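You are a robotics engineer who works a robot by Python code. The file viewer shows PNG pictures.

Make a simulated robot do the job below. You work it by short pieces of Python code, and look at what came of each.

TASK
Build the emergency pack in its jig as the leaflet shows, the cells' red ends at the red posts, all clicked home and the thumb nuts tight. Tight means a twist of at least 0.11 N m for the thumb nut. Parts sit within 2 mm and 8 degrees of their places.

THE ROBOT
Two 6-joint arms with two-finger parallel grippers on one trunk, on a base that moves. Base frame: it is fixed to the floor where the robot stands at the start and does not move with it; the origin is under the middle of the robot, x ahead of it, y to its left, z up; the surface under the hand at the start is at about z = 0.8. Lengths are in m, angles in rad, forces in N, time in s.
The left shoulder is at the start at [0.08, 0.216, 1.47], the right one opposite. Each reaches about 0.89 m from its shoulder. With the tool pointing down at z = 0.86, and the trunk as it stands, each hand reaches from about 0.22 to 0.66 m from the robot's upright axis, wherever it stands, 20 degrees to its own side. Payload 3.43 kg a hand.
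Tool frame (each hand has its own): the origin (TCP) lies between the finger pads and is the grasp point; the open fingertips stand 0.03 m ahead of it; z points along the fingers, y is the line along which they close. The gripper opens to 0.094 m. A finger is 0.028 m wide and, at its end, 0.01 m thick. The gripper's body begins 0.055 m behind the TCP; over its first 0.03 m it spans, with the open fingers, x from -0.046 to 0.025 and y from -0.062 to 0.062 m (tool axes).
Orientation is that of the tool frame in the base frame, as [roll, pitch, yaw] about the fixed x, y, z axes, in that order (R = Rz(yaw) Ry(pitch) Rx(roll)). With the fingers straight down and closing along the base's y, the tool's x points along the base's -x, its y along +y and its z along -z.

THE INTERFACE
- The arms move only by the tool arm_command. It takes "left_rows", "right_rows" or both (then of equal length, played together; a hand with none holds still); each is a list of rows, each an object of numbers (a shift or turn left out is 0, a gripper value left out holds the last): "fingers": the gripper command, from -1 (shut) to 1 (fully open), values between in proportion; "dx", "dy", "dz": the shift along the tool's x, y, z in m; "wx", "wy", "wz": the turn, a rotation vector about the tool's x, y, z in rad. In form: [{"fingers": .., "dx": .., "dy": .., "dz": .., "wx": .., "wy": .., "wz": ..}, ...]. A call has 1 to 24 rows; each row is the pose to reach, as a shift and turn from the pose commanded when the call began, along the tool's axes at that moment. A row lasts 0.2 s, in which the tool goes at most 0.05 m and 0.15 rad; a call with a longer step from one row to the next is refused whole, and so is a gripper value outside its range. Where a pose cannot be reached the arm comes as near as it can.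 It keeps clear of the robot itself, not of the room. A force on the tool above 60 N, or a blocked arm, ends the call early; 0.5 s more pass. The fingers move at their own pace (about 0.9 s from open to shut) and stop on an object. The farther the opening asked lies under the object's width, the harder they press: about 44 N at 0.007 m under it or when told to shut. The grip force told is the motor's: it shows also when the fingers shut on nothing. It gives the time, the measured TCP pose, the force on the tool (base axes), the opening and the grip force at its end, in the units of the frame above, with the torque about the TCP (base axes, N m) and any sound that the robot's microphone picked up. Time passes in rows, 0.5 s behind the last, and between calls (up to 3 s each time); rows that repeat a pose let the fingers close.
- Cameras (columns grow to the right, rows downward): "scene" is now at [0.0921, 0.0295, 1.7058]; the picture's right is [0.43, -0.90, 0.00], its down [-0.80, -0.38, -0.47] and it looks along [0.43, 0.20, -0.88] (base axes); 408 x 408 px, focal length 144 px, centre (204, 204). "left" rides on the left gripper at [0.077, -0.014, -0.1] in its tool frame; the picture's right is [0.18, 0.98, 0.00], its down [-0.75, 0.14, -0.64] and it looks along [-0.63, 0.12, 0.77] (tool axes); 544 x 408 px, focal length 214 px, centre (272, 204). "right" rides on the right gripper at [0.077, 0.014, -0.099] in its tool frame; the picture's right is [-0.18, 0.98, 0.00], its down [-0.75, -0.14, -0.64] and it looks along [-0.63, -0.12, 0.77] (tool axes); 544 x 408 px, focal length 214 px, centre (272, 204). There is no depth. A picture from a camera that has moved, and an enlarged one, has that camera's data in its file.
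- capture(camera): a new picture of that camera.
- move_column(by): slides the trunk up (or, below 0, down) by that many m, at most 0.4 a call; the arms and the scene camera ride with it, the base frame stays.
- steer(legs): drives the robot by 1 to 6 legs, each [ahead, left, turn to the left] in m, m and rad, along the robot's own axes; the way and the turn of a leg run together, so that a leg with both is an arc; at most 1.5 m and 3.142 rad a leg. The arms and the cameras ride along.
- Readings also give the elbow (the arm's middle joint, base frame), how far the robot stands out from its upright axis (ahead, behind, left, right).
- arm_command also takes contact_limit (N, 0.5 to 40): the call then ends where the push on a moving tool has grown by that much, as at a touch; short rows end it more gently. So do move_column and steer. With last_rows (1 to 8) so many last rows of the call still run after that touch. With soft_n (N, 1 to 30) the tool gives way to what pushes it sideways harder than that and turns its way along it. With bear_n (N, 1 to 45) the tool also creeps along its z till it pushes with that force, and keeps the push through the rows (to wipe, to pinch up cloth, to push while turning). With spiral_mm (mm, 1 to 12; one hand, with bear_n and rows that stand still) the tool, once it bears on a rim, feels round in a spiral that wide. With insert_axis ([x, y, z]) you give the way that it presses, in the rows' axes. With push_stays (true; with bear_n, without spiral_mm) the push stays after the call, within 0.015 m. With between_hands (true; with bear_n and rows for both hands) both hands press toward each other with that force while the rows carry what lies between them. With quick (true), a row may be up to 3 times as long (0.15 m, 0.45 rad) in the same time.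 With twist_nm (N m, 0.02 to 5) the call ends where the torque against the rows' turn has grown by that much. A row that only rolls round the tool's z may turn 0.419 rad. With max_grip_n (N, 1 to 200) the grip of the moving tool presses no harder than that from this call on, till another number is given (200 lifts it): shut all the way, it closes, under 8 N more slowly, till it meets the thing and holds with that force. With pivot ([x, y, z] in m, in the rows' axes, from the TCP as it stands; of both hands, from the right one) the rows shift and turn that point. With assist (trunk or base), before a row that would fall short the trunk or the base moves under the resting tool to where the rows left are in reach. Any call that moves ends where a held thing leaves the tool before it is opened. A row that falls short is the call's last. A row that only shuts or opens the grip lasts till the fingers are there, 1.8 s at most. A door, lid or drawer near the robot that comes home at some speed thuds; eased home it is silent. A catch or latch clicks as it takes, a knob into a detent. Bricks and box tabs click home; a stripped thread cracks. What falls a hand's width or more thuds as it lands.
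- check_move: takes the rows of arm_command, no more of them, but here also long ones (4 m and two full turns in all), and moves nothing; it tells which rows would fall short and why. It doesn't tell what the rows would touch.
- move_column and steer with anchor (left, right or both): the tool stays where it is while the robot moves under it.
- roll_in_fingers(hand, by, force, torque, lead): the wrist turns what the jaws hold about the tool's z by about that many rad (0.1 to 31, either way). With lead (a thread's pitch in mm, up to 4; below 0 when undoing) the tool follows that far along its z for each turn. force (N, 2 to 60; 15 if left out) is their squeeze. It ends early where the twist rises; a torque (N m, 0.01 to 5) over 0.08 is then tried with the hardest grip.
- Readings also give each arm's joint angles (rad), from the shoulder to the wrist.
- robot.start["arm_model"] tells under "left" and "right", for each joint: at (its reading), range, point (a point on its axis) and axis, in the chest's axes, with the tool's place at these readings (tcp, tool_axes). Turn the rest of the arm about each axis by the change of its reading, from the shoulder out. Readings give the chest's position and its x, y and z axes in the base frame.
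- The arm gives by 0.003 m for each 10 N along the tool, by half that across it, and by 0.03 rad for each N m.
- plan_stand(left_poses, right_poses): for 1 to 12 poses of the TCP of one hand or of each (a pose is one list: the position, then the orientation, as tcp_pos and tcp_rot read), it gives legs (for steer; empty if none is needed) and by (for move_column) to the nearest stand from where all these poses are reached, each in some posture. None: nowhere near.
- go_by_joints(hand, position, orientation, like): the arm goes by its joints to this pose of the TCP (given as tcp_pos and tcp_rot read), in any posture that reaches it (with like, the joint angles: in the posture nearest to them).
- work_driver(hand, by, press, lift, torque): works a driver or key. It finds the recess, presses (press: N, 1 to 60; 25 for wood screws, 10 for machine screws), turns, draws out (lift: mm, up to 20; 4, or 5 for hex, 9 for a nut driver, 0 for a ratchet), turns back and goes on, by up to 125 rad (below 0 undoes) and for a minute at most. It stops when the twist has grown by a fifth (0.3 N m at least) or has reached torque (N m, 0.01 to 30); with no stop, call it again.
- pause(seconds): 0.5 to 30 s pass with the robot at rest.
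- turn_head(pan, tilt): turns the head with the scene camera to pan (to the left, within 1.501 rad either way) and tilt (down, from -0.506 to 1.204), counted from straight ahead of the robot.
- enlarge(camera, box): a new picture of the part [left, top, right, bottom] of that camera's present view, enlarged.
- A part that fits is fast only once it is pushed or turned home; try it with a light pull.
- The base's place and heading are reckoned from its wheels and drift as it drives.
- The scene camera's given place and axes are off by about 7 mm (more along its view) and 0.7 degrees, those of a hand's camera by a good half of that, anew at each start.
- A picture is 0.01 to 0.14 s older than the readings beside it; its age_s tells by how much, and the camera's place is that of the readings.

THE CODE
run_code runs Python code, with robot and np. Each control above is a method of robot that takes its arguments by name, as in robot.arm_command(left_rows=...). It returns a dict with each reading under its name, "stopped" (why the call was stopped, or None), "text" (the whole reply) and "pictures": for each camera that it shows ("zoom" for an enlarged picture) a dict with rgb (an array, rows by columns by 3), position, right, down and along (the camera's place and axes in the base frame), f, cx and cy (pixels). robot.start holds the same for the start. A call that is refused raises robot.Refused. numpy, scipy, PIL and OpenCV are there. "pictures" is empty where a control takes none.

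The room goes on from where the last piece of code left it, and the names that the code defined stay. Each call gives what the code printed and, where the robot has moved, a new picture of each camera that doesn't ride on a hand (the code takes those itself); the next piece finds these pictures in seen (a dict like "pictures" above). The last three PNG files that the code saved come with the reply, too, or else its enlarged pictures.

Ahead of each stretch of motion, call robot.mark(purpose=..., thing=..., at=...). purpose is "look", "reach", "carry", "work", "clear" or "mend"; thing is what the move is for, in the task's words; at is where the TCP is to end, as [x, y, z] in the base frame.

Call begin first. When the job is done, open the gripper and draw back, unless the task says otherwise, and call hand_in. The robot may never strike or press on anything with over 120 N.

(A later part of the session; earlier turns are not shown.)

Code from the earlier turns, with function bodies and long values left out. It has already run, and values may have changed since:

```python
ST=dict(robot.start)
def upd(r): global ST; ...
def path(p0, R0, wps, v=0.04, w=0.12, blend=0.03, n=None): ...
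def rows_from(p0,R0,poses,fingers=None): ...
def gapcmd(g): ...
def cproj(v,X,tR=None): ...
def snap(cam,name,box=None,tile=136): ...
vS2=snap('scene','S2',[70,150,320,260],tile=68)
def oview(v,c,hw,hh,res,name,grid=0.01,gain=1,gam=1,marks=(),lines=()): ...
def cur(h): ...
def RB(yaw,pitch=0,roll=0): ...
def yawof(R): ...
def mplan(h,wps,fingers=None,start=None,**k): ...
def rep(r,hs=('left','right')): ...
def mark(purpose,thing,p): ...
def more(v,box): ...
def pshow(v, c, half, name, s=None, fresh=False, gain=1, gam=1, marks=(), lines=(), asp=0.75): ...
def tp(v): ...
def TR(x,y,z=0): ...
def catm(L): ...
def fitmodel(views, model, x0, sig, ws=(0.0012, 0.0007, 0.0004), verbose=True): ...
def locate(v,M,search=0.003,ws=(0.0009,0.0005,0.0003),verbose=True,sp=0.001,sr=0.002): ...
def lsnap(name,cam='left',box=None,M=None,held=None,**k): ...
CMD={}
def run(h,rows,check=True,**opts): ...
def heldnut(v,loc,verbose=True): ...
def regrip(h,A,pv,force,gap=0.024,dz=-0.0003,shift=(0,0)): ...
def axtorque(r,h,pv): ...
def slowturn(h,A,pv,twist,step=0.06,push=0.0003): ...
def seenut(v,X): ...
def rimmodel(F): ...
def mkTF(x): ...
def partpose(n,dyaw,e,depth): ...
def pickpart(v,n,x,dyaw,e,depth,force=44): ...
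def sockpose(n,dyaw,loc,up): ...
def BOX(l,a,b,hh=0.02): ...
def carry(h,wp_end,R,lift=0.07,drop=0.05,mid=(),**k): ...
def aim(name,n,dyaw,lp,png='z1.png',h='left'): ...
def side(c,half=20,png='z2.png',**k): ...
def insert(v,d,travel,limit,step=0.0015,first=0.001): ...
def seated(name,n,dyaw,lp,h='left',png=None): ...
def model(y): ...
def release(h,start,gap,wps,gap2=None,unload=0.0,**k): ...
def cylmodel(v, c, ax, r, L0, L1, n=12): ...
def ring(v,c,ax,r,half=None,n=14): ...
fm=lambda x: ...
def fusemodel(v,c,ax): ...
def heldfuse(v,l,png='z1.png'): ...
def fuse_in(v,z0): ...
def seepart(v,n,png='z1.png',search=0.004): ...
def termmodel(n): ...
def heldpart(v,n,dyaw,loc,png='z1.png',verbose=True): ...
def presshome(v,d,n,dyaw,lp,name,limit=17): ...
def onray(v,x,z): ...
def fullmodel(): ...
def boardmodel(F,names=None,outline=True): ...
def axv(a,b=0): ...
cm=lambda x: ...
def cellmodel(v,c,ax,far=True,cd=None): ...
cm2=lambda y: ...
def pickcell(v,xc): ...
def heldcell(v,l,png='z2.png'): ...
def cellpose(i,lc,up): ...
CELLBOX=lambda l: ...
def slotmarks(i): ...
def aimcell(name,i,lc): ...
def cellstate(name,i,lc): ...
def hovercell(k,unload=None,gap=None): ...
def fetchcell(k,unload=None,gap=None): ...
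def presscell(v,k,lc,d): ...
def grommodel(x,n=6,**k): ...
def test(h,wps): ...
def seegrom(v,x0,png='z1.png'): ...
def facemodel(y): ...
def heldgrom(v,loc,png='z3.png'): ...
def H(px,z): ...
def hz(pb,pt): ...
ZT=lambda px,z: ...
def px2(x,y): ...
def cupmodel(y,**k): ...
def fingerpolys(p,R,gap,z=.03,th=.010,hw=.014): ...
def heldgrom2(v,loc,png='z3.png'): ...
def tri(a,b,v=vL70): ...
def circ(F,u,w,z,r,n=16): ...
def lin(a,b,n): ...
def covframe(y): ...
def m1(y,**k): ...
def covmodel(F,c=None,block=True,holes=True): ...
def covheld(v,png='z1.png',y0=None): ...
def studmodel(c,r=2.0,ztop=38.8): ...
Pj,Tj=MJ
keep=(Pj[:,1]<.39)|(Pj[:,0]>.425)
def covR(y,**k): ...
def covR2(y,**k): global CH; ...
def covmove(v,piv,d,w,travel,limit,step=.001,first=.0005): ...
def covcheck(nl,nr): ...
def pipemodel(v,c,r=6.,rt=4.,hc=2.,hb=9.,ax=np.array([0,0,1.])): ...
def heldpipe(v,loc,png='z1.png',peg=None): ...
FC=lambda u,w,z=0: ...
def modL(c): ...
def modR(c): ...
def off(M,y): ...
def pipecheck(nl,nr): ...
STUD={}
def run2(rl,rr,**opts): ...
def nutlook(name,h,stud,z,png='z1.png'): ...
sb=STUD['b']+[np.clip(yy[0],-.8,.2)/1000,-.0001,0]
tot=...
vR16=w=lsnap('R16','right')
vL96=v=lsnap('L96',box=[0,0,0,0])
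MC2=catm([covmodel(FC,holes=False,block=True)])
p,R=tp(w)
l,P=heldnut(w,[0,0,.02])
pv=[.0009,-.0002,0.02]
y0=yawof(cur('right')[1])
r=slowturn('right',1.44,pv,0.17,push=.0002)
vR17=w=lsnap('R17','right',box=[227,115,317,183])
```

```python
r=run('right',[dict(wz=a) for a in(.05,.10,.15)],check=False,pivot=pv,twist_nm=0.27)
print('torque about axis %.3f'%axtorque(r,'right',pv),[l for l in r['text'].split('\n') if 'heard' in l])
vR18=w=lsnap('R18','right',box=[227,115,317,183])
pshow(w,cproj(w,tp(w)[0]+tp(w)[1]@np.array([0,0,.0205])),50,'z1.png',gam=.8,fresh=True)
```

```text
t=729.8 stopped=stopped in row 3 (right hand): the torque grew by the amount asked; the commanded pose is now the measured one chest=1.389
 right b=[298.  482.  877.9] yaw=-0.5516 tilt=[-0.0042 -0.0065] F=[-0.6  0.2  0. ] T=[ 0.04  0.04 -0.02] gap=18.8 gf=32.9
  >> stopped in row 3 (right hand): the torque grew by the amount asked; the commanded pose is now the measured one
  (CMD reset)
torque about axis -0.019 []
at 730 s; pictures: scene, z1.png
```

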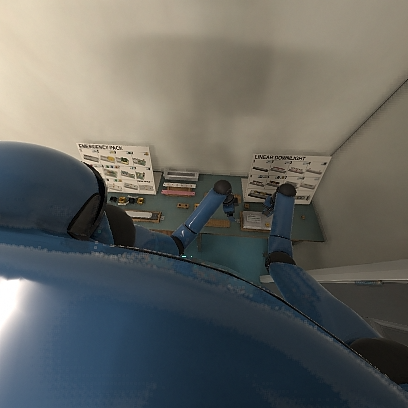

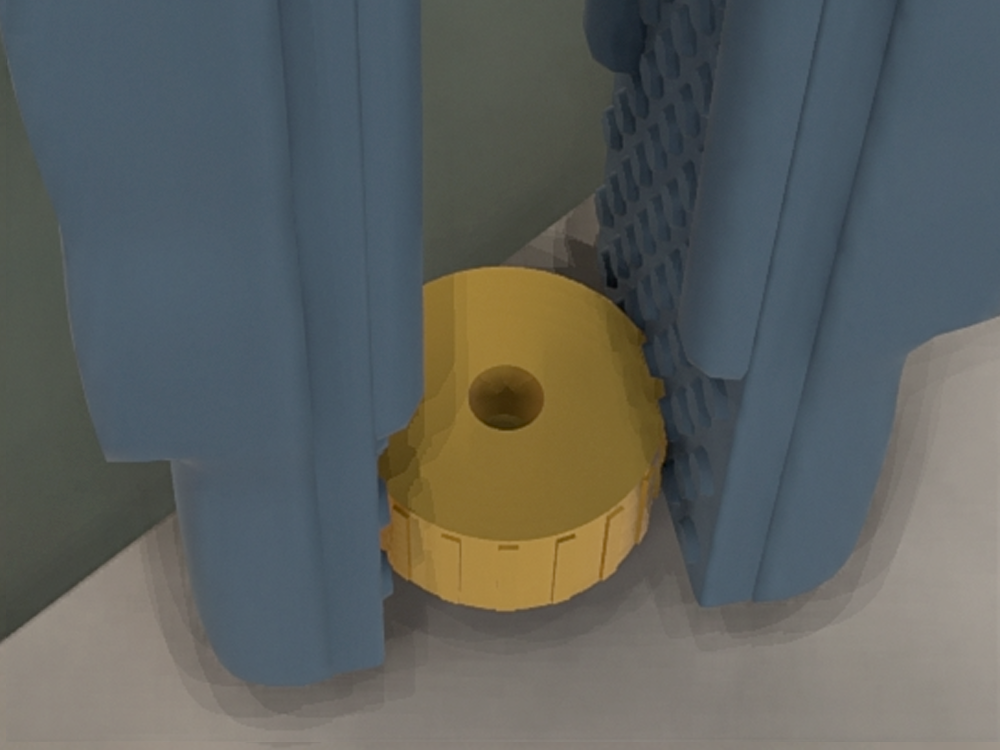

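```python
st=CMD['right']; p0,R0=st
RO=np.array([.385,.275,.975]); RRO=RB(.25,.40)
mark('clear','thumb nut',RO)
ps=path(p0,R0,[(p0+[0,0,.045],R0),(p0+[.03,-.08,.06],RB(-.2,.12)),(RO,RRO)],v=.04,blend=.01)
rr=rows_from(p0,R0,ps); rr[3]['fingers']=1.0; rr=[dict(fingers=gapcmd(.03))]+rr
pl,Rl=CMD['left']
rl=[dict()]+mplan('left',[([.0,.43,.945],RB(-np.pi/2+.1,.45))],start=CMD['left'],v=.02)
r=run2(rl,rr)
vR19=w=lsnap('R19','right'); vL97=v=lsnap('L97')
pshow(w,cproj(w,FC(0,-10,-10)),120,'z1.png',gam=.8)
pshow(v,cproj(v,FC(-30,0,-5)),60,'z2.png',gam=.8,fresh=True)
vS4=s=snap('scene','S4',[60,130,340,270]); pshow(s,np.array([200,200]),135,'z3.png',s=5.5,gam=.8,asp=.45)
```

```text
t=733.1 stopped=None chest=1.389
 left b=[-1.000e-01  4.293e+02  9.449e+02] yaw=-1.4683 tilt=[0.4338 0.0459] F=[ 0.5 -0.2 -0.5] T=[-0.03 -0.02  0.  ] gap=93.9 gf=0.0
 right b=[386.1 275.1 975.6] yaw=0.2528 tilt=[-0.0944  0.3784] F=[-0.7 -0.5  0.4] T=[-0.   -0.01  0.  ] gap=94.0 gf=0.1
at 733 s; pictures: scene, z1.png, z2.png, z3.png
```

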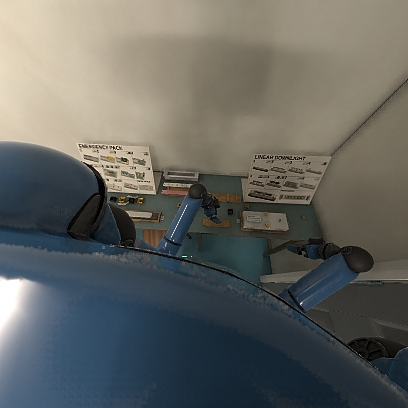

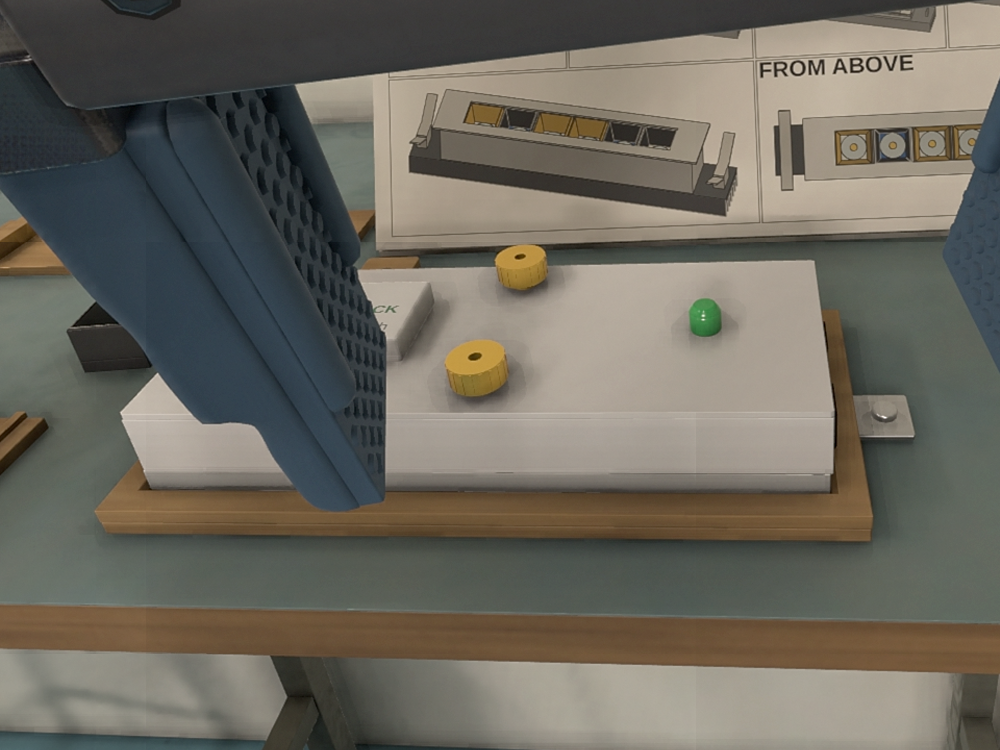

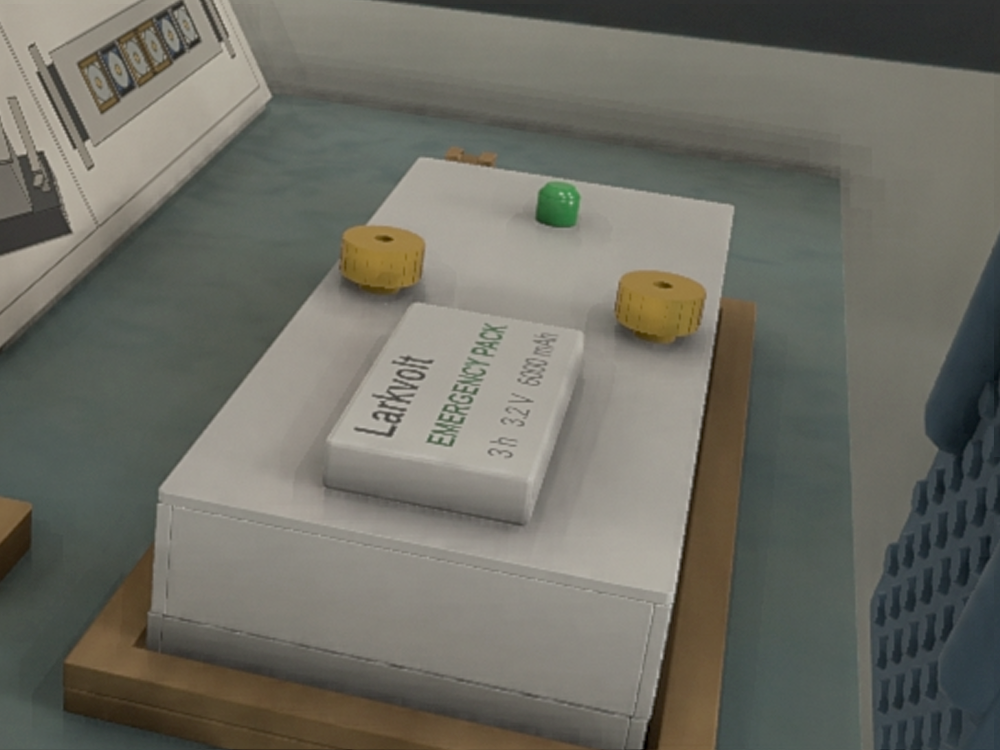

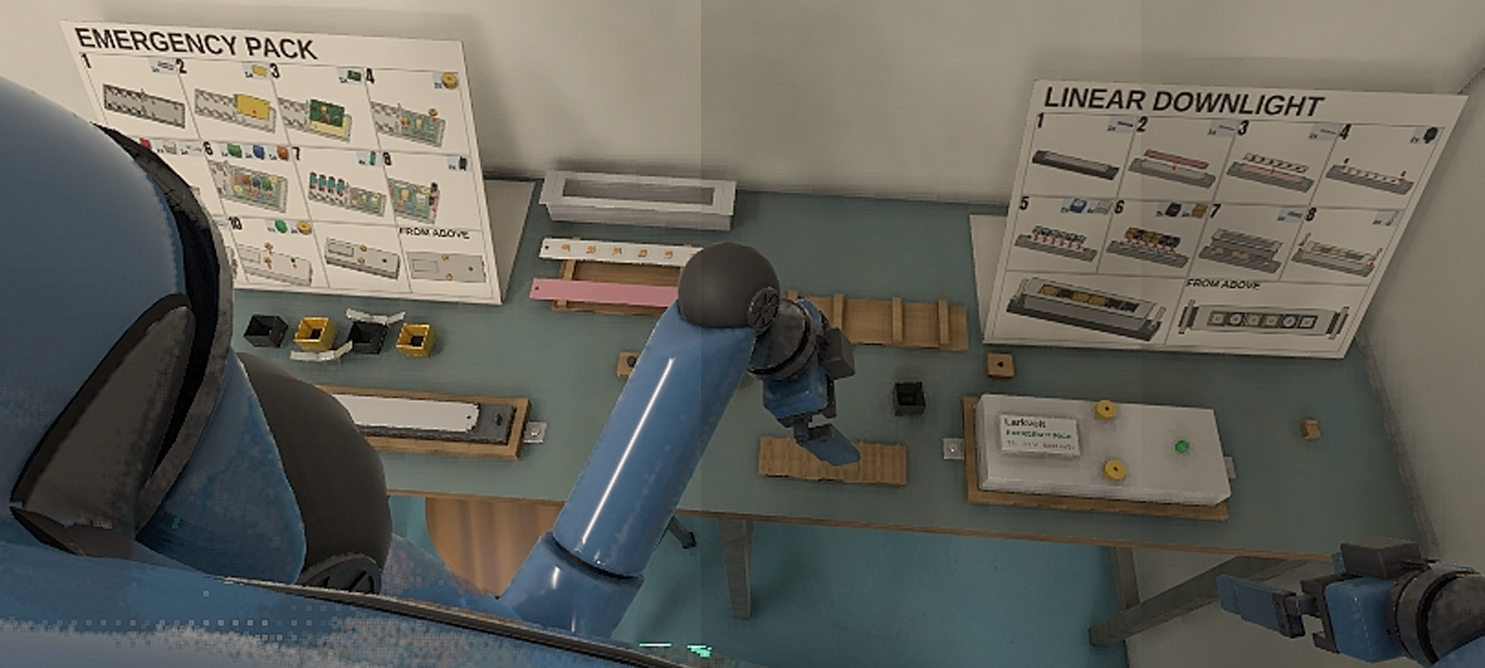

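```python
w=vR19; locate(w,MC2,search=.005)
d0=w['d'].copy()
jj=fitmodel([w],lambda y,**k:off((Pj[keep],Tj[keep]),[y[0],y[1],0]),[0,0],[2,2],ws=(.0015,.0007,.0004)); print('jig against the cover model (mm)',jj)
pshow(w,cproj(w,TR(58,-10,8)),32,'z1.png',gam=.7,fresh=True,marks=[TR(63.7,c+b,13) for b in(-9,9) for c in(20.2,-19.8)])
for nm in 'fb': print(nm,(seenut(w,STUD[nm]+[0,0,.012])-STUD[nm])*1000)
s=vS4; oview(s,np.array([-.55,.5,.815]),.28,.13,.0006,'z2.png',grid=.05,gam=.7)
oview(vS2,np.array([-.55,.5,.815]),.28,.13,.0006,'z3.png',grid=.05,gam=.7)
```

```text
locate R19 [-1.2 -3.3 -1.2  0.2  0.4  0.2] n 91/95 med 0.06 in.15 0.77 tcp [384.87 271.77 974.44] yaw 0.2529 tilt [-0.0949  0.3786]
fit [-0.173, 0.773] [('R19', 101, '0.04')]
jig against the cover model (mm) [-0.17279334  0.77340863]
fit [295.578, 411.439, 855.659] [('R19', 76, '0.05')]
f [-1.58784056  1.95844308 11.00999742]
fit [296.8, 477.695, 857.173] [('R19', 76, '0.07')]
b [-0.75046695  0.33129264 12.52381811]
z2.png S4 x0=-830.0 y0=630.0 mm, 0.600 mm/px, z=815.0 cam [ -43.   101.4 1621.7]
z3.png S2 x0=-830.0 y0=630.0 mm, 0.600 mm/px, z=815.0 cam [  94.6   99.2 1622.8]
at 733 s; pictures: z1.png, z2.png, z3.png
```

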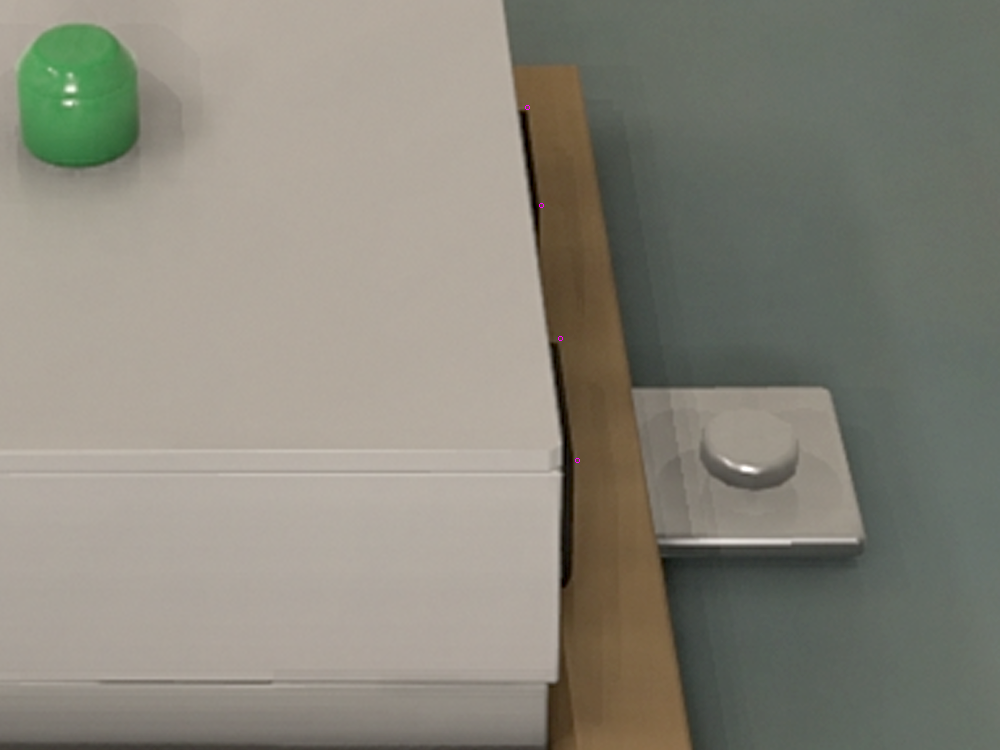

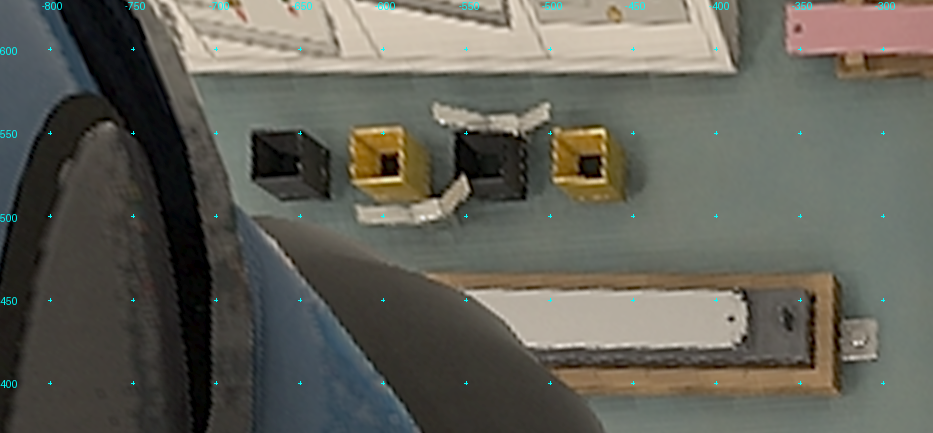

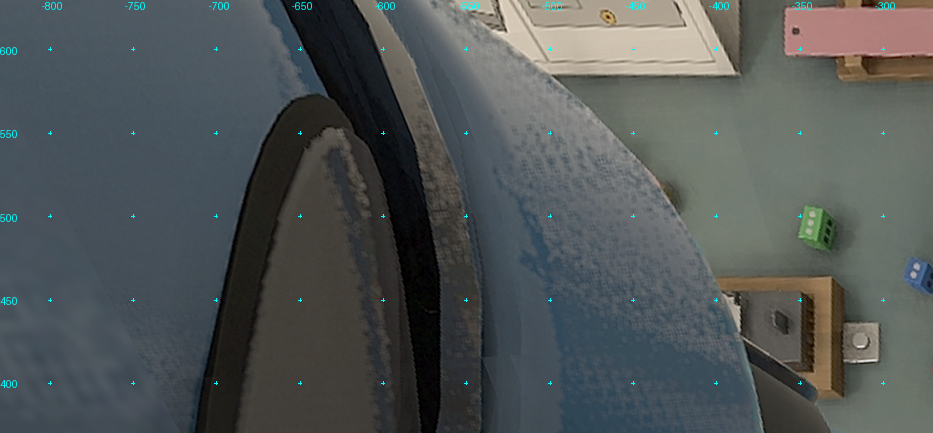

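Request:
hand_in()

```text
Handed in.
```

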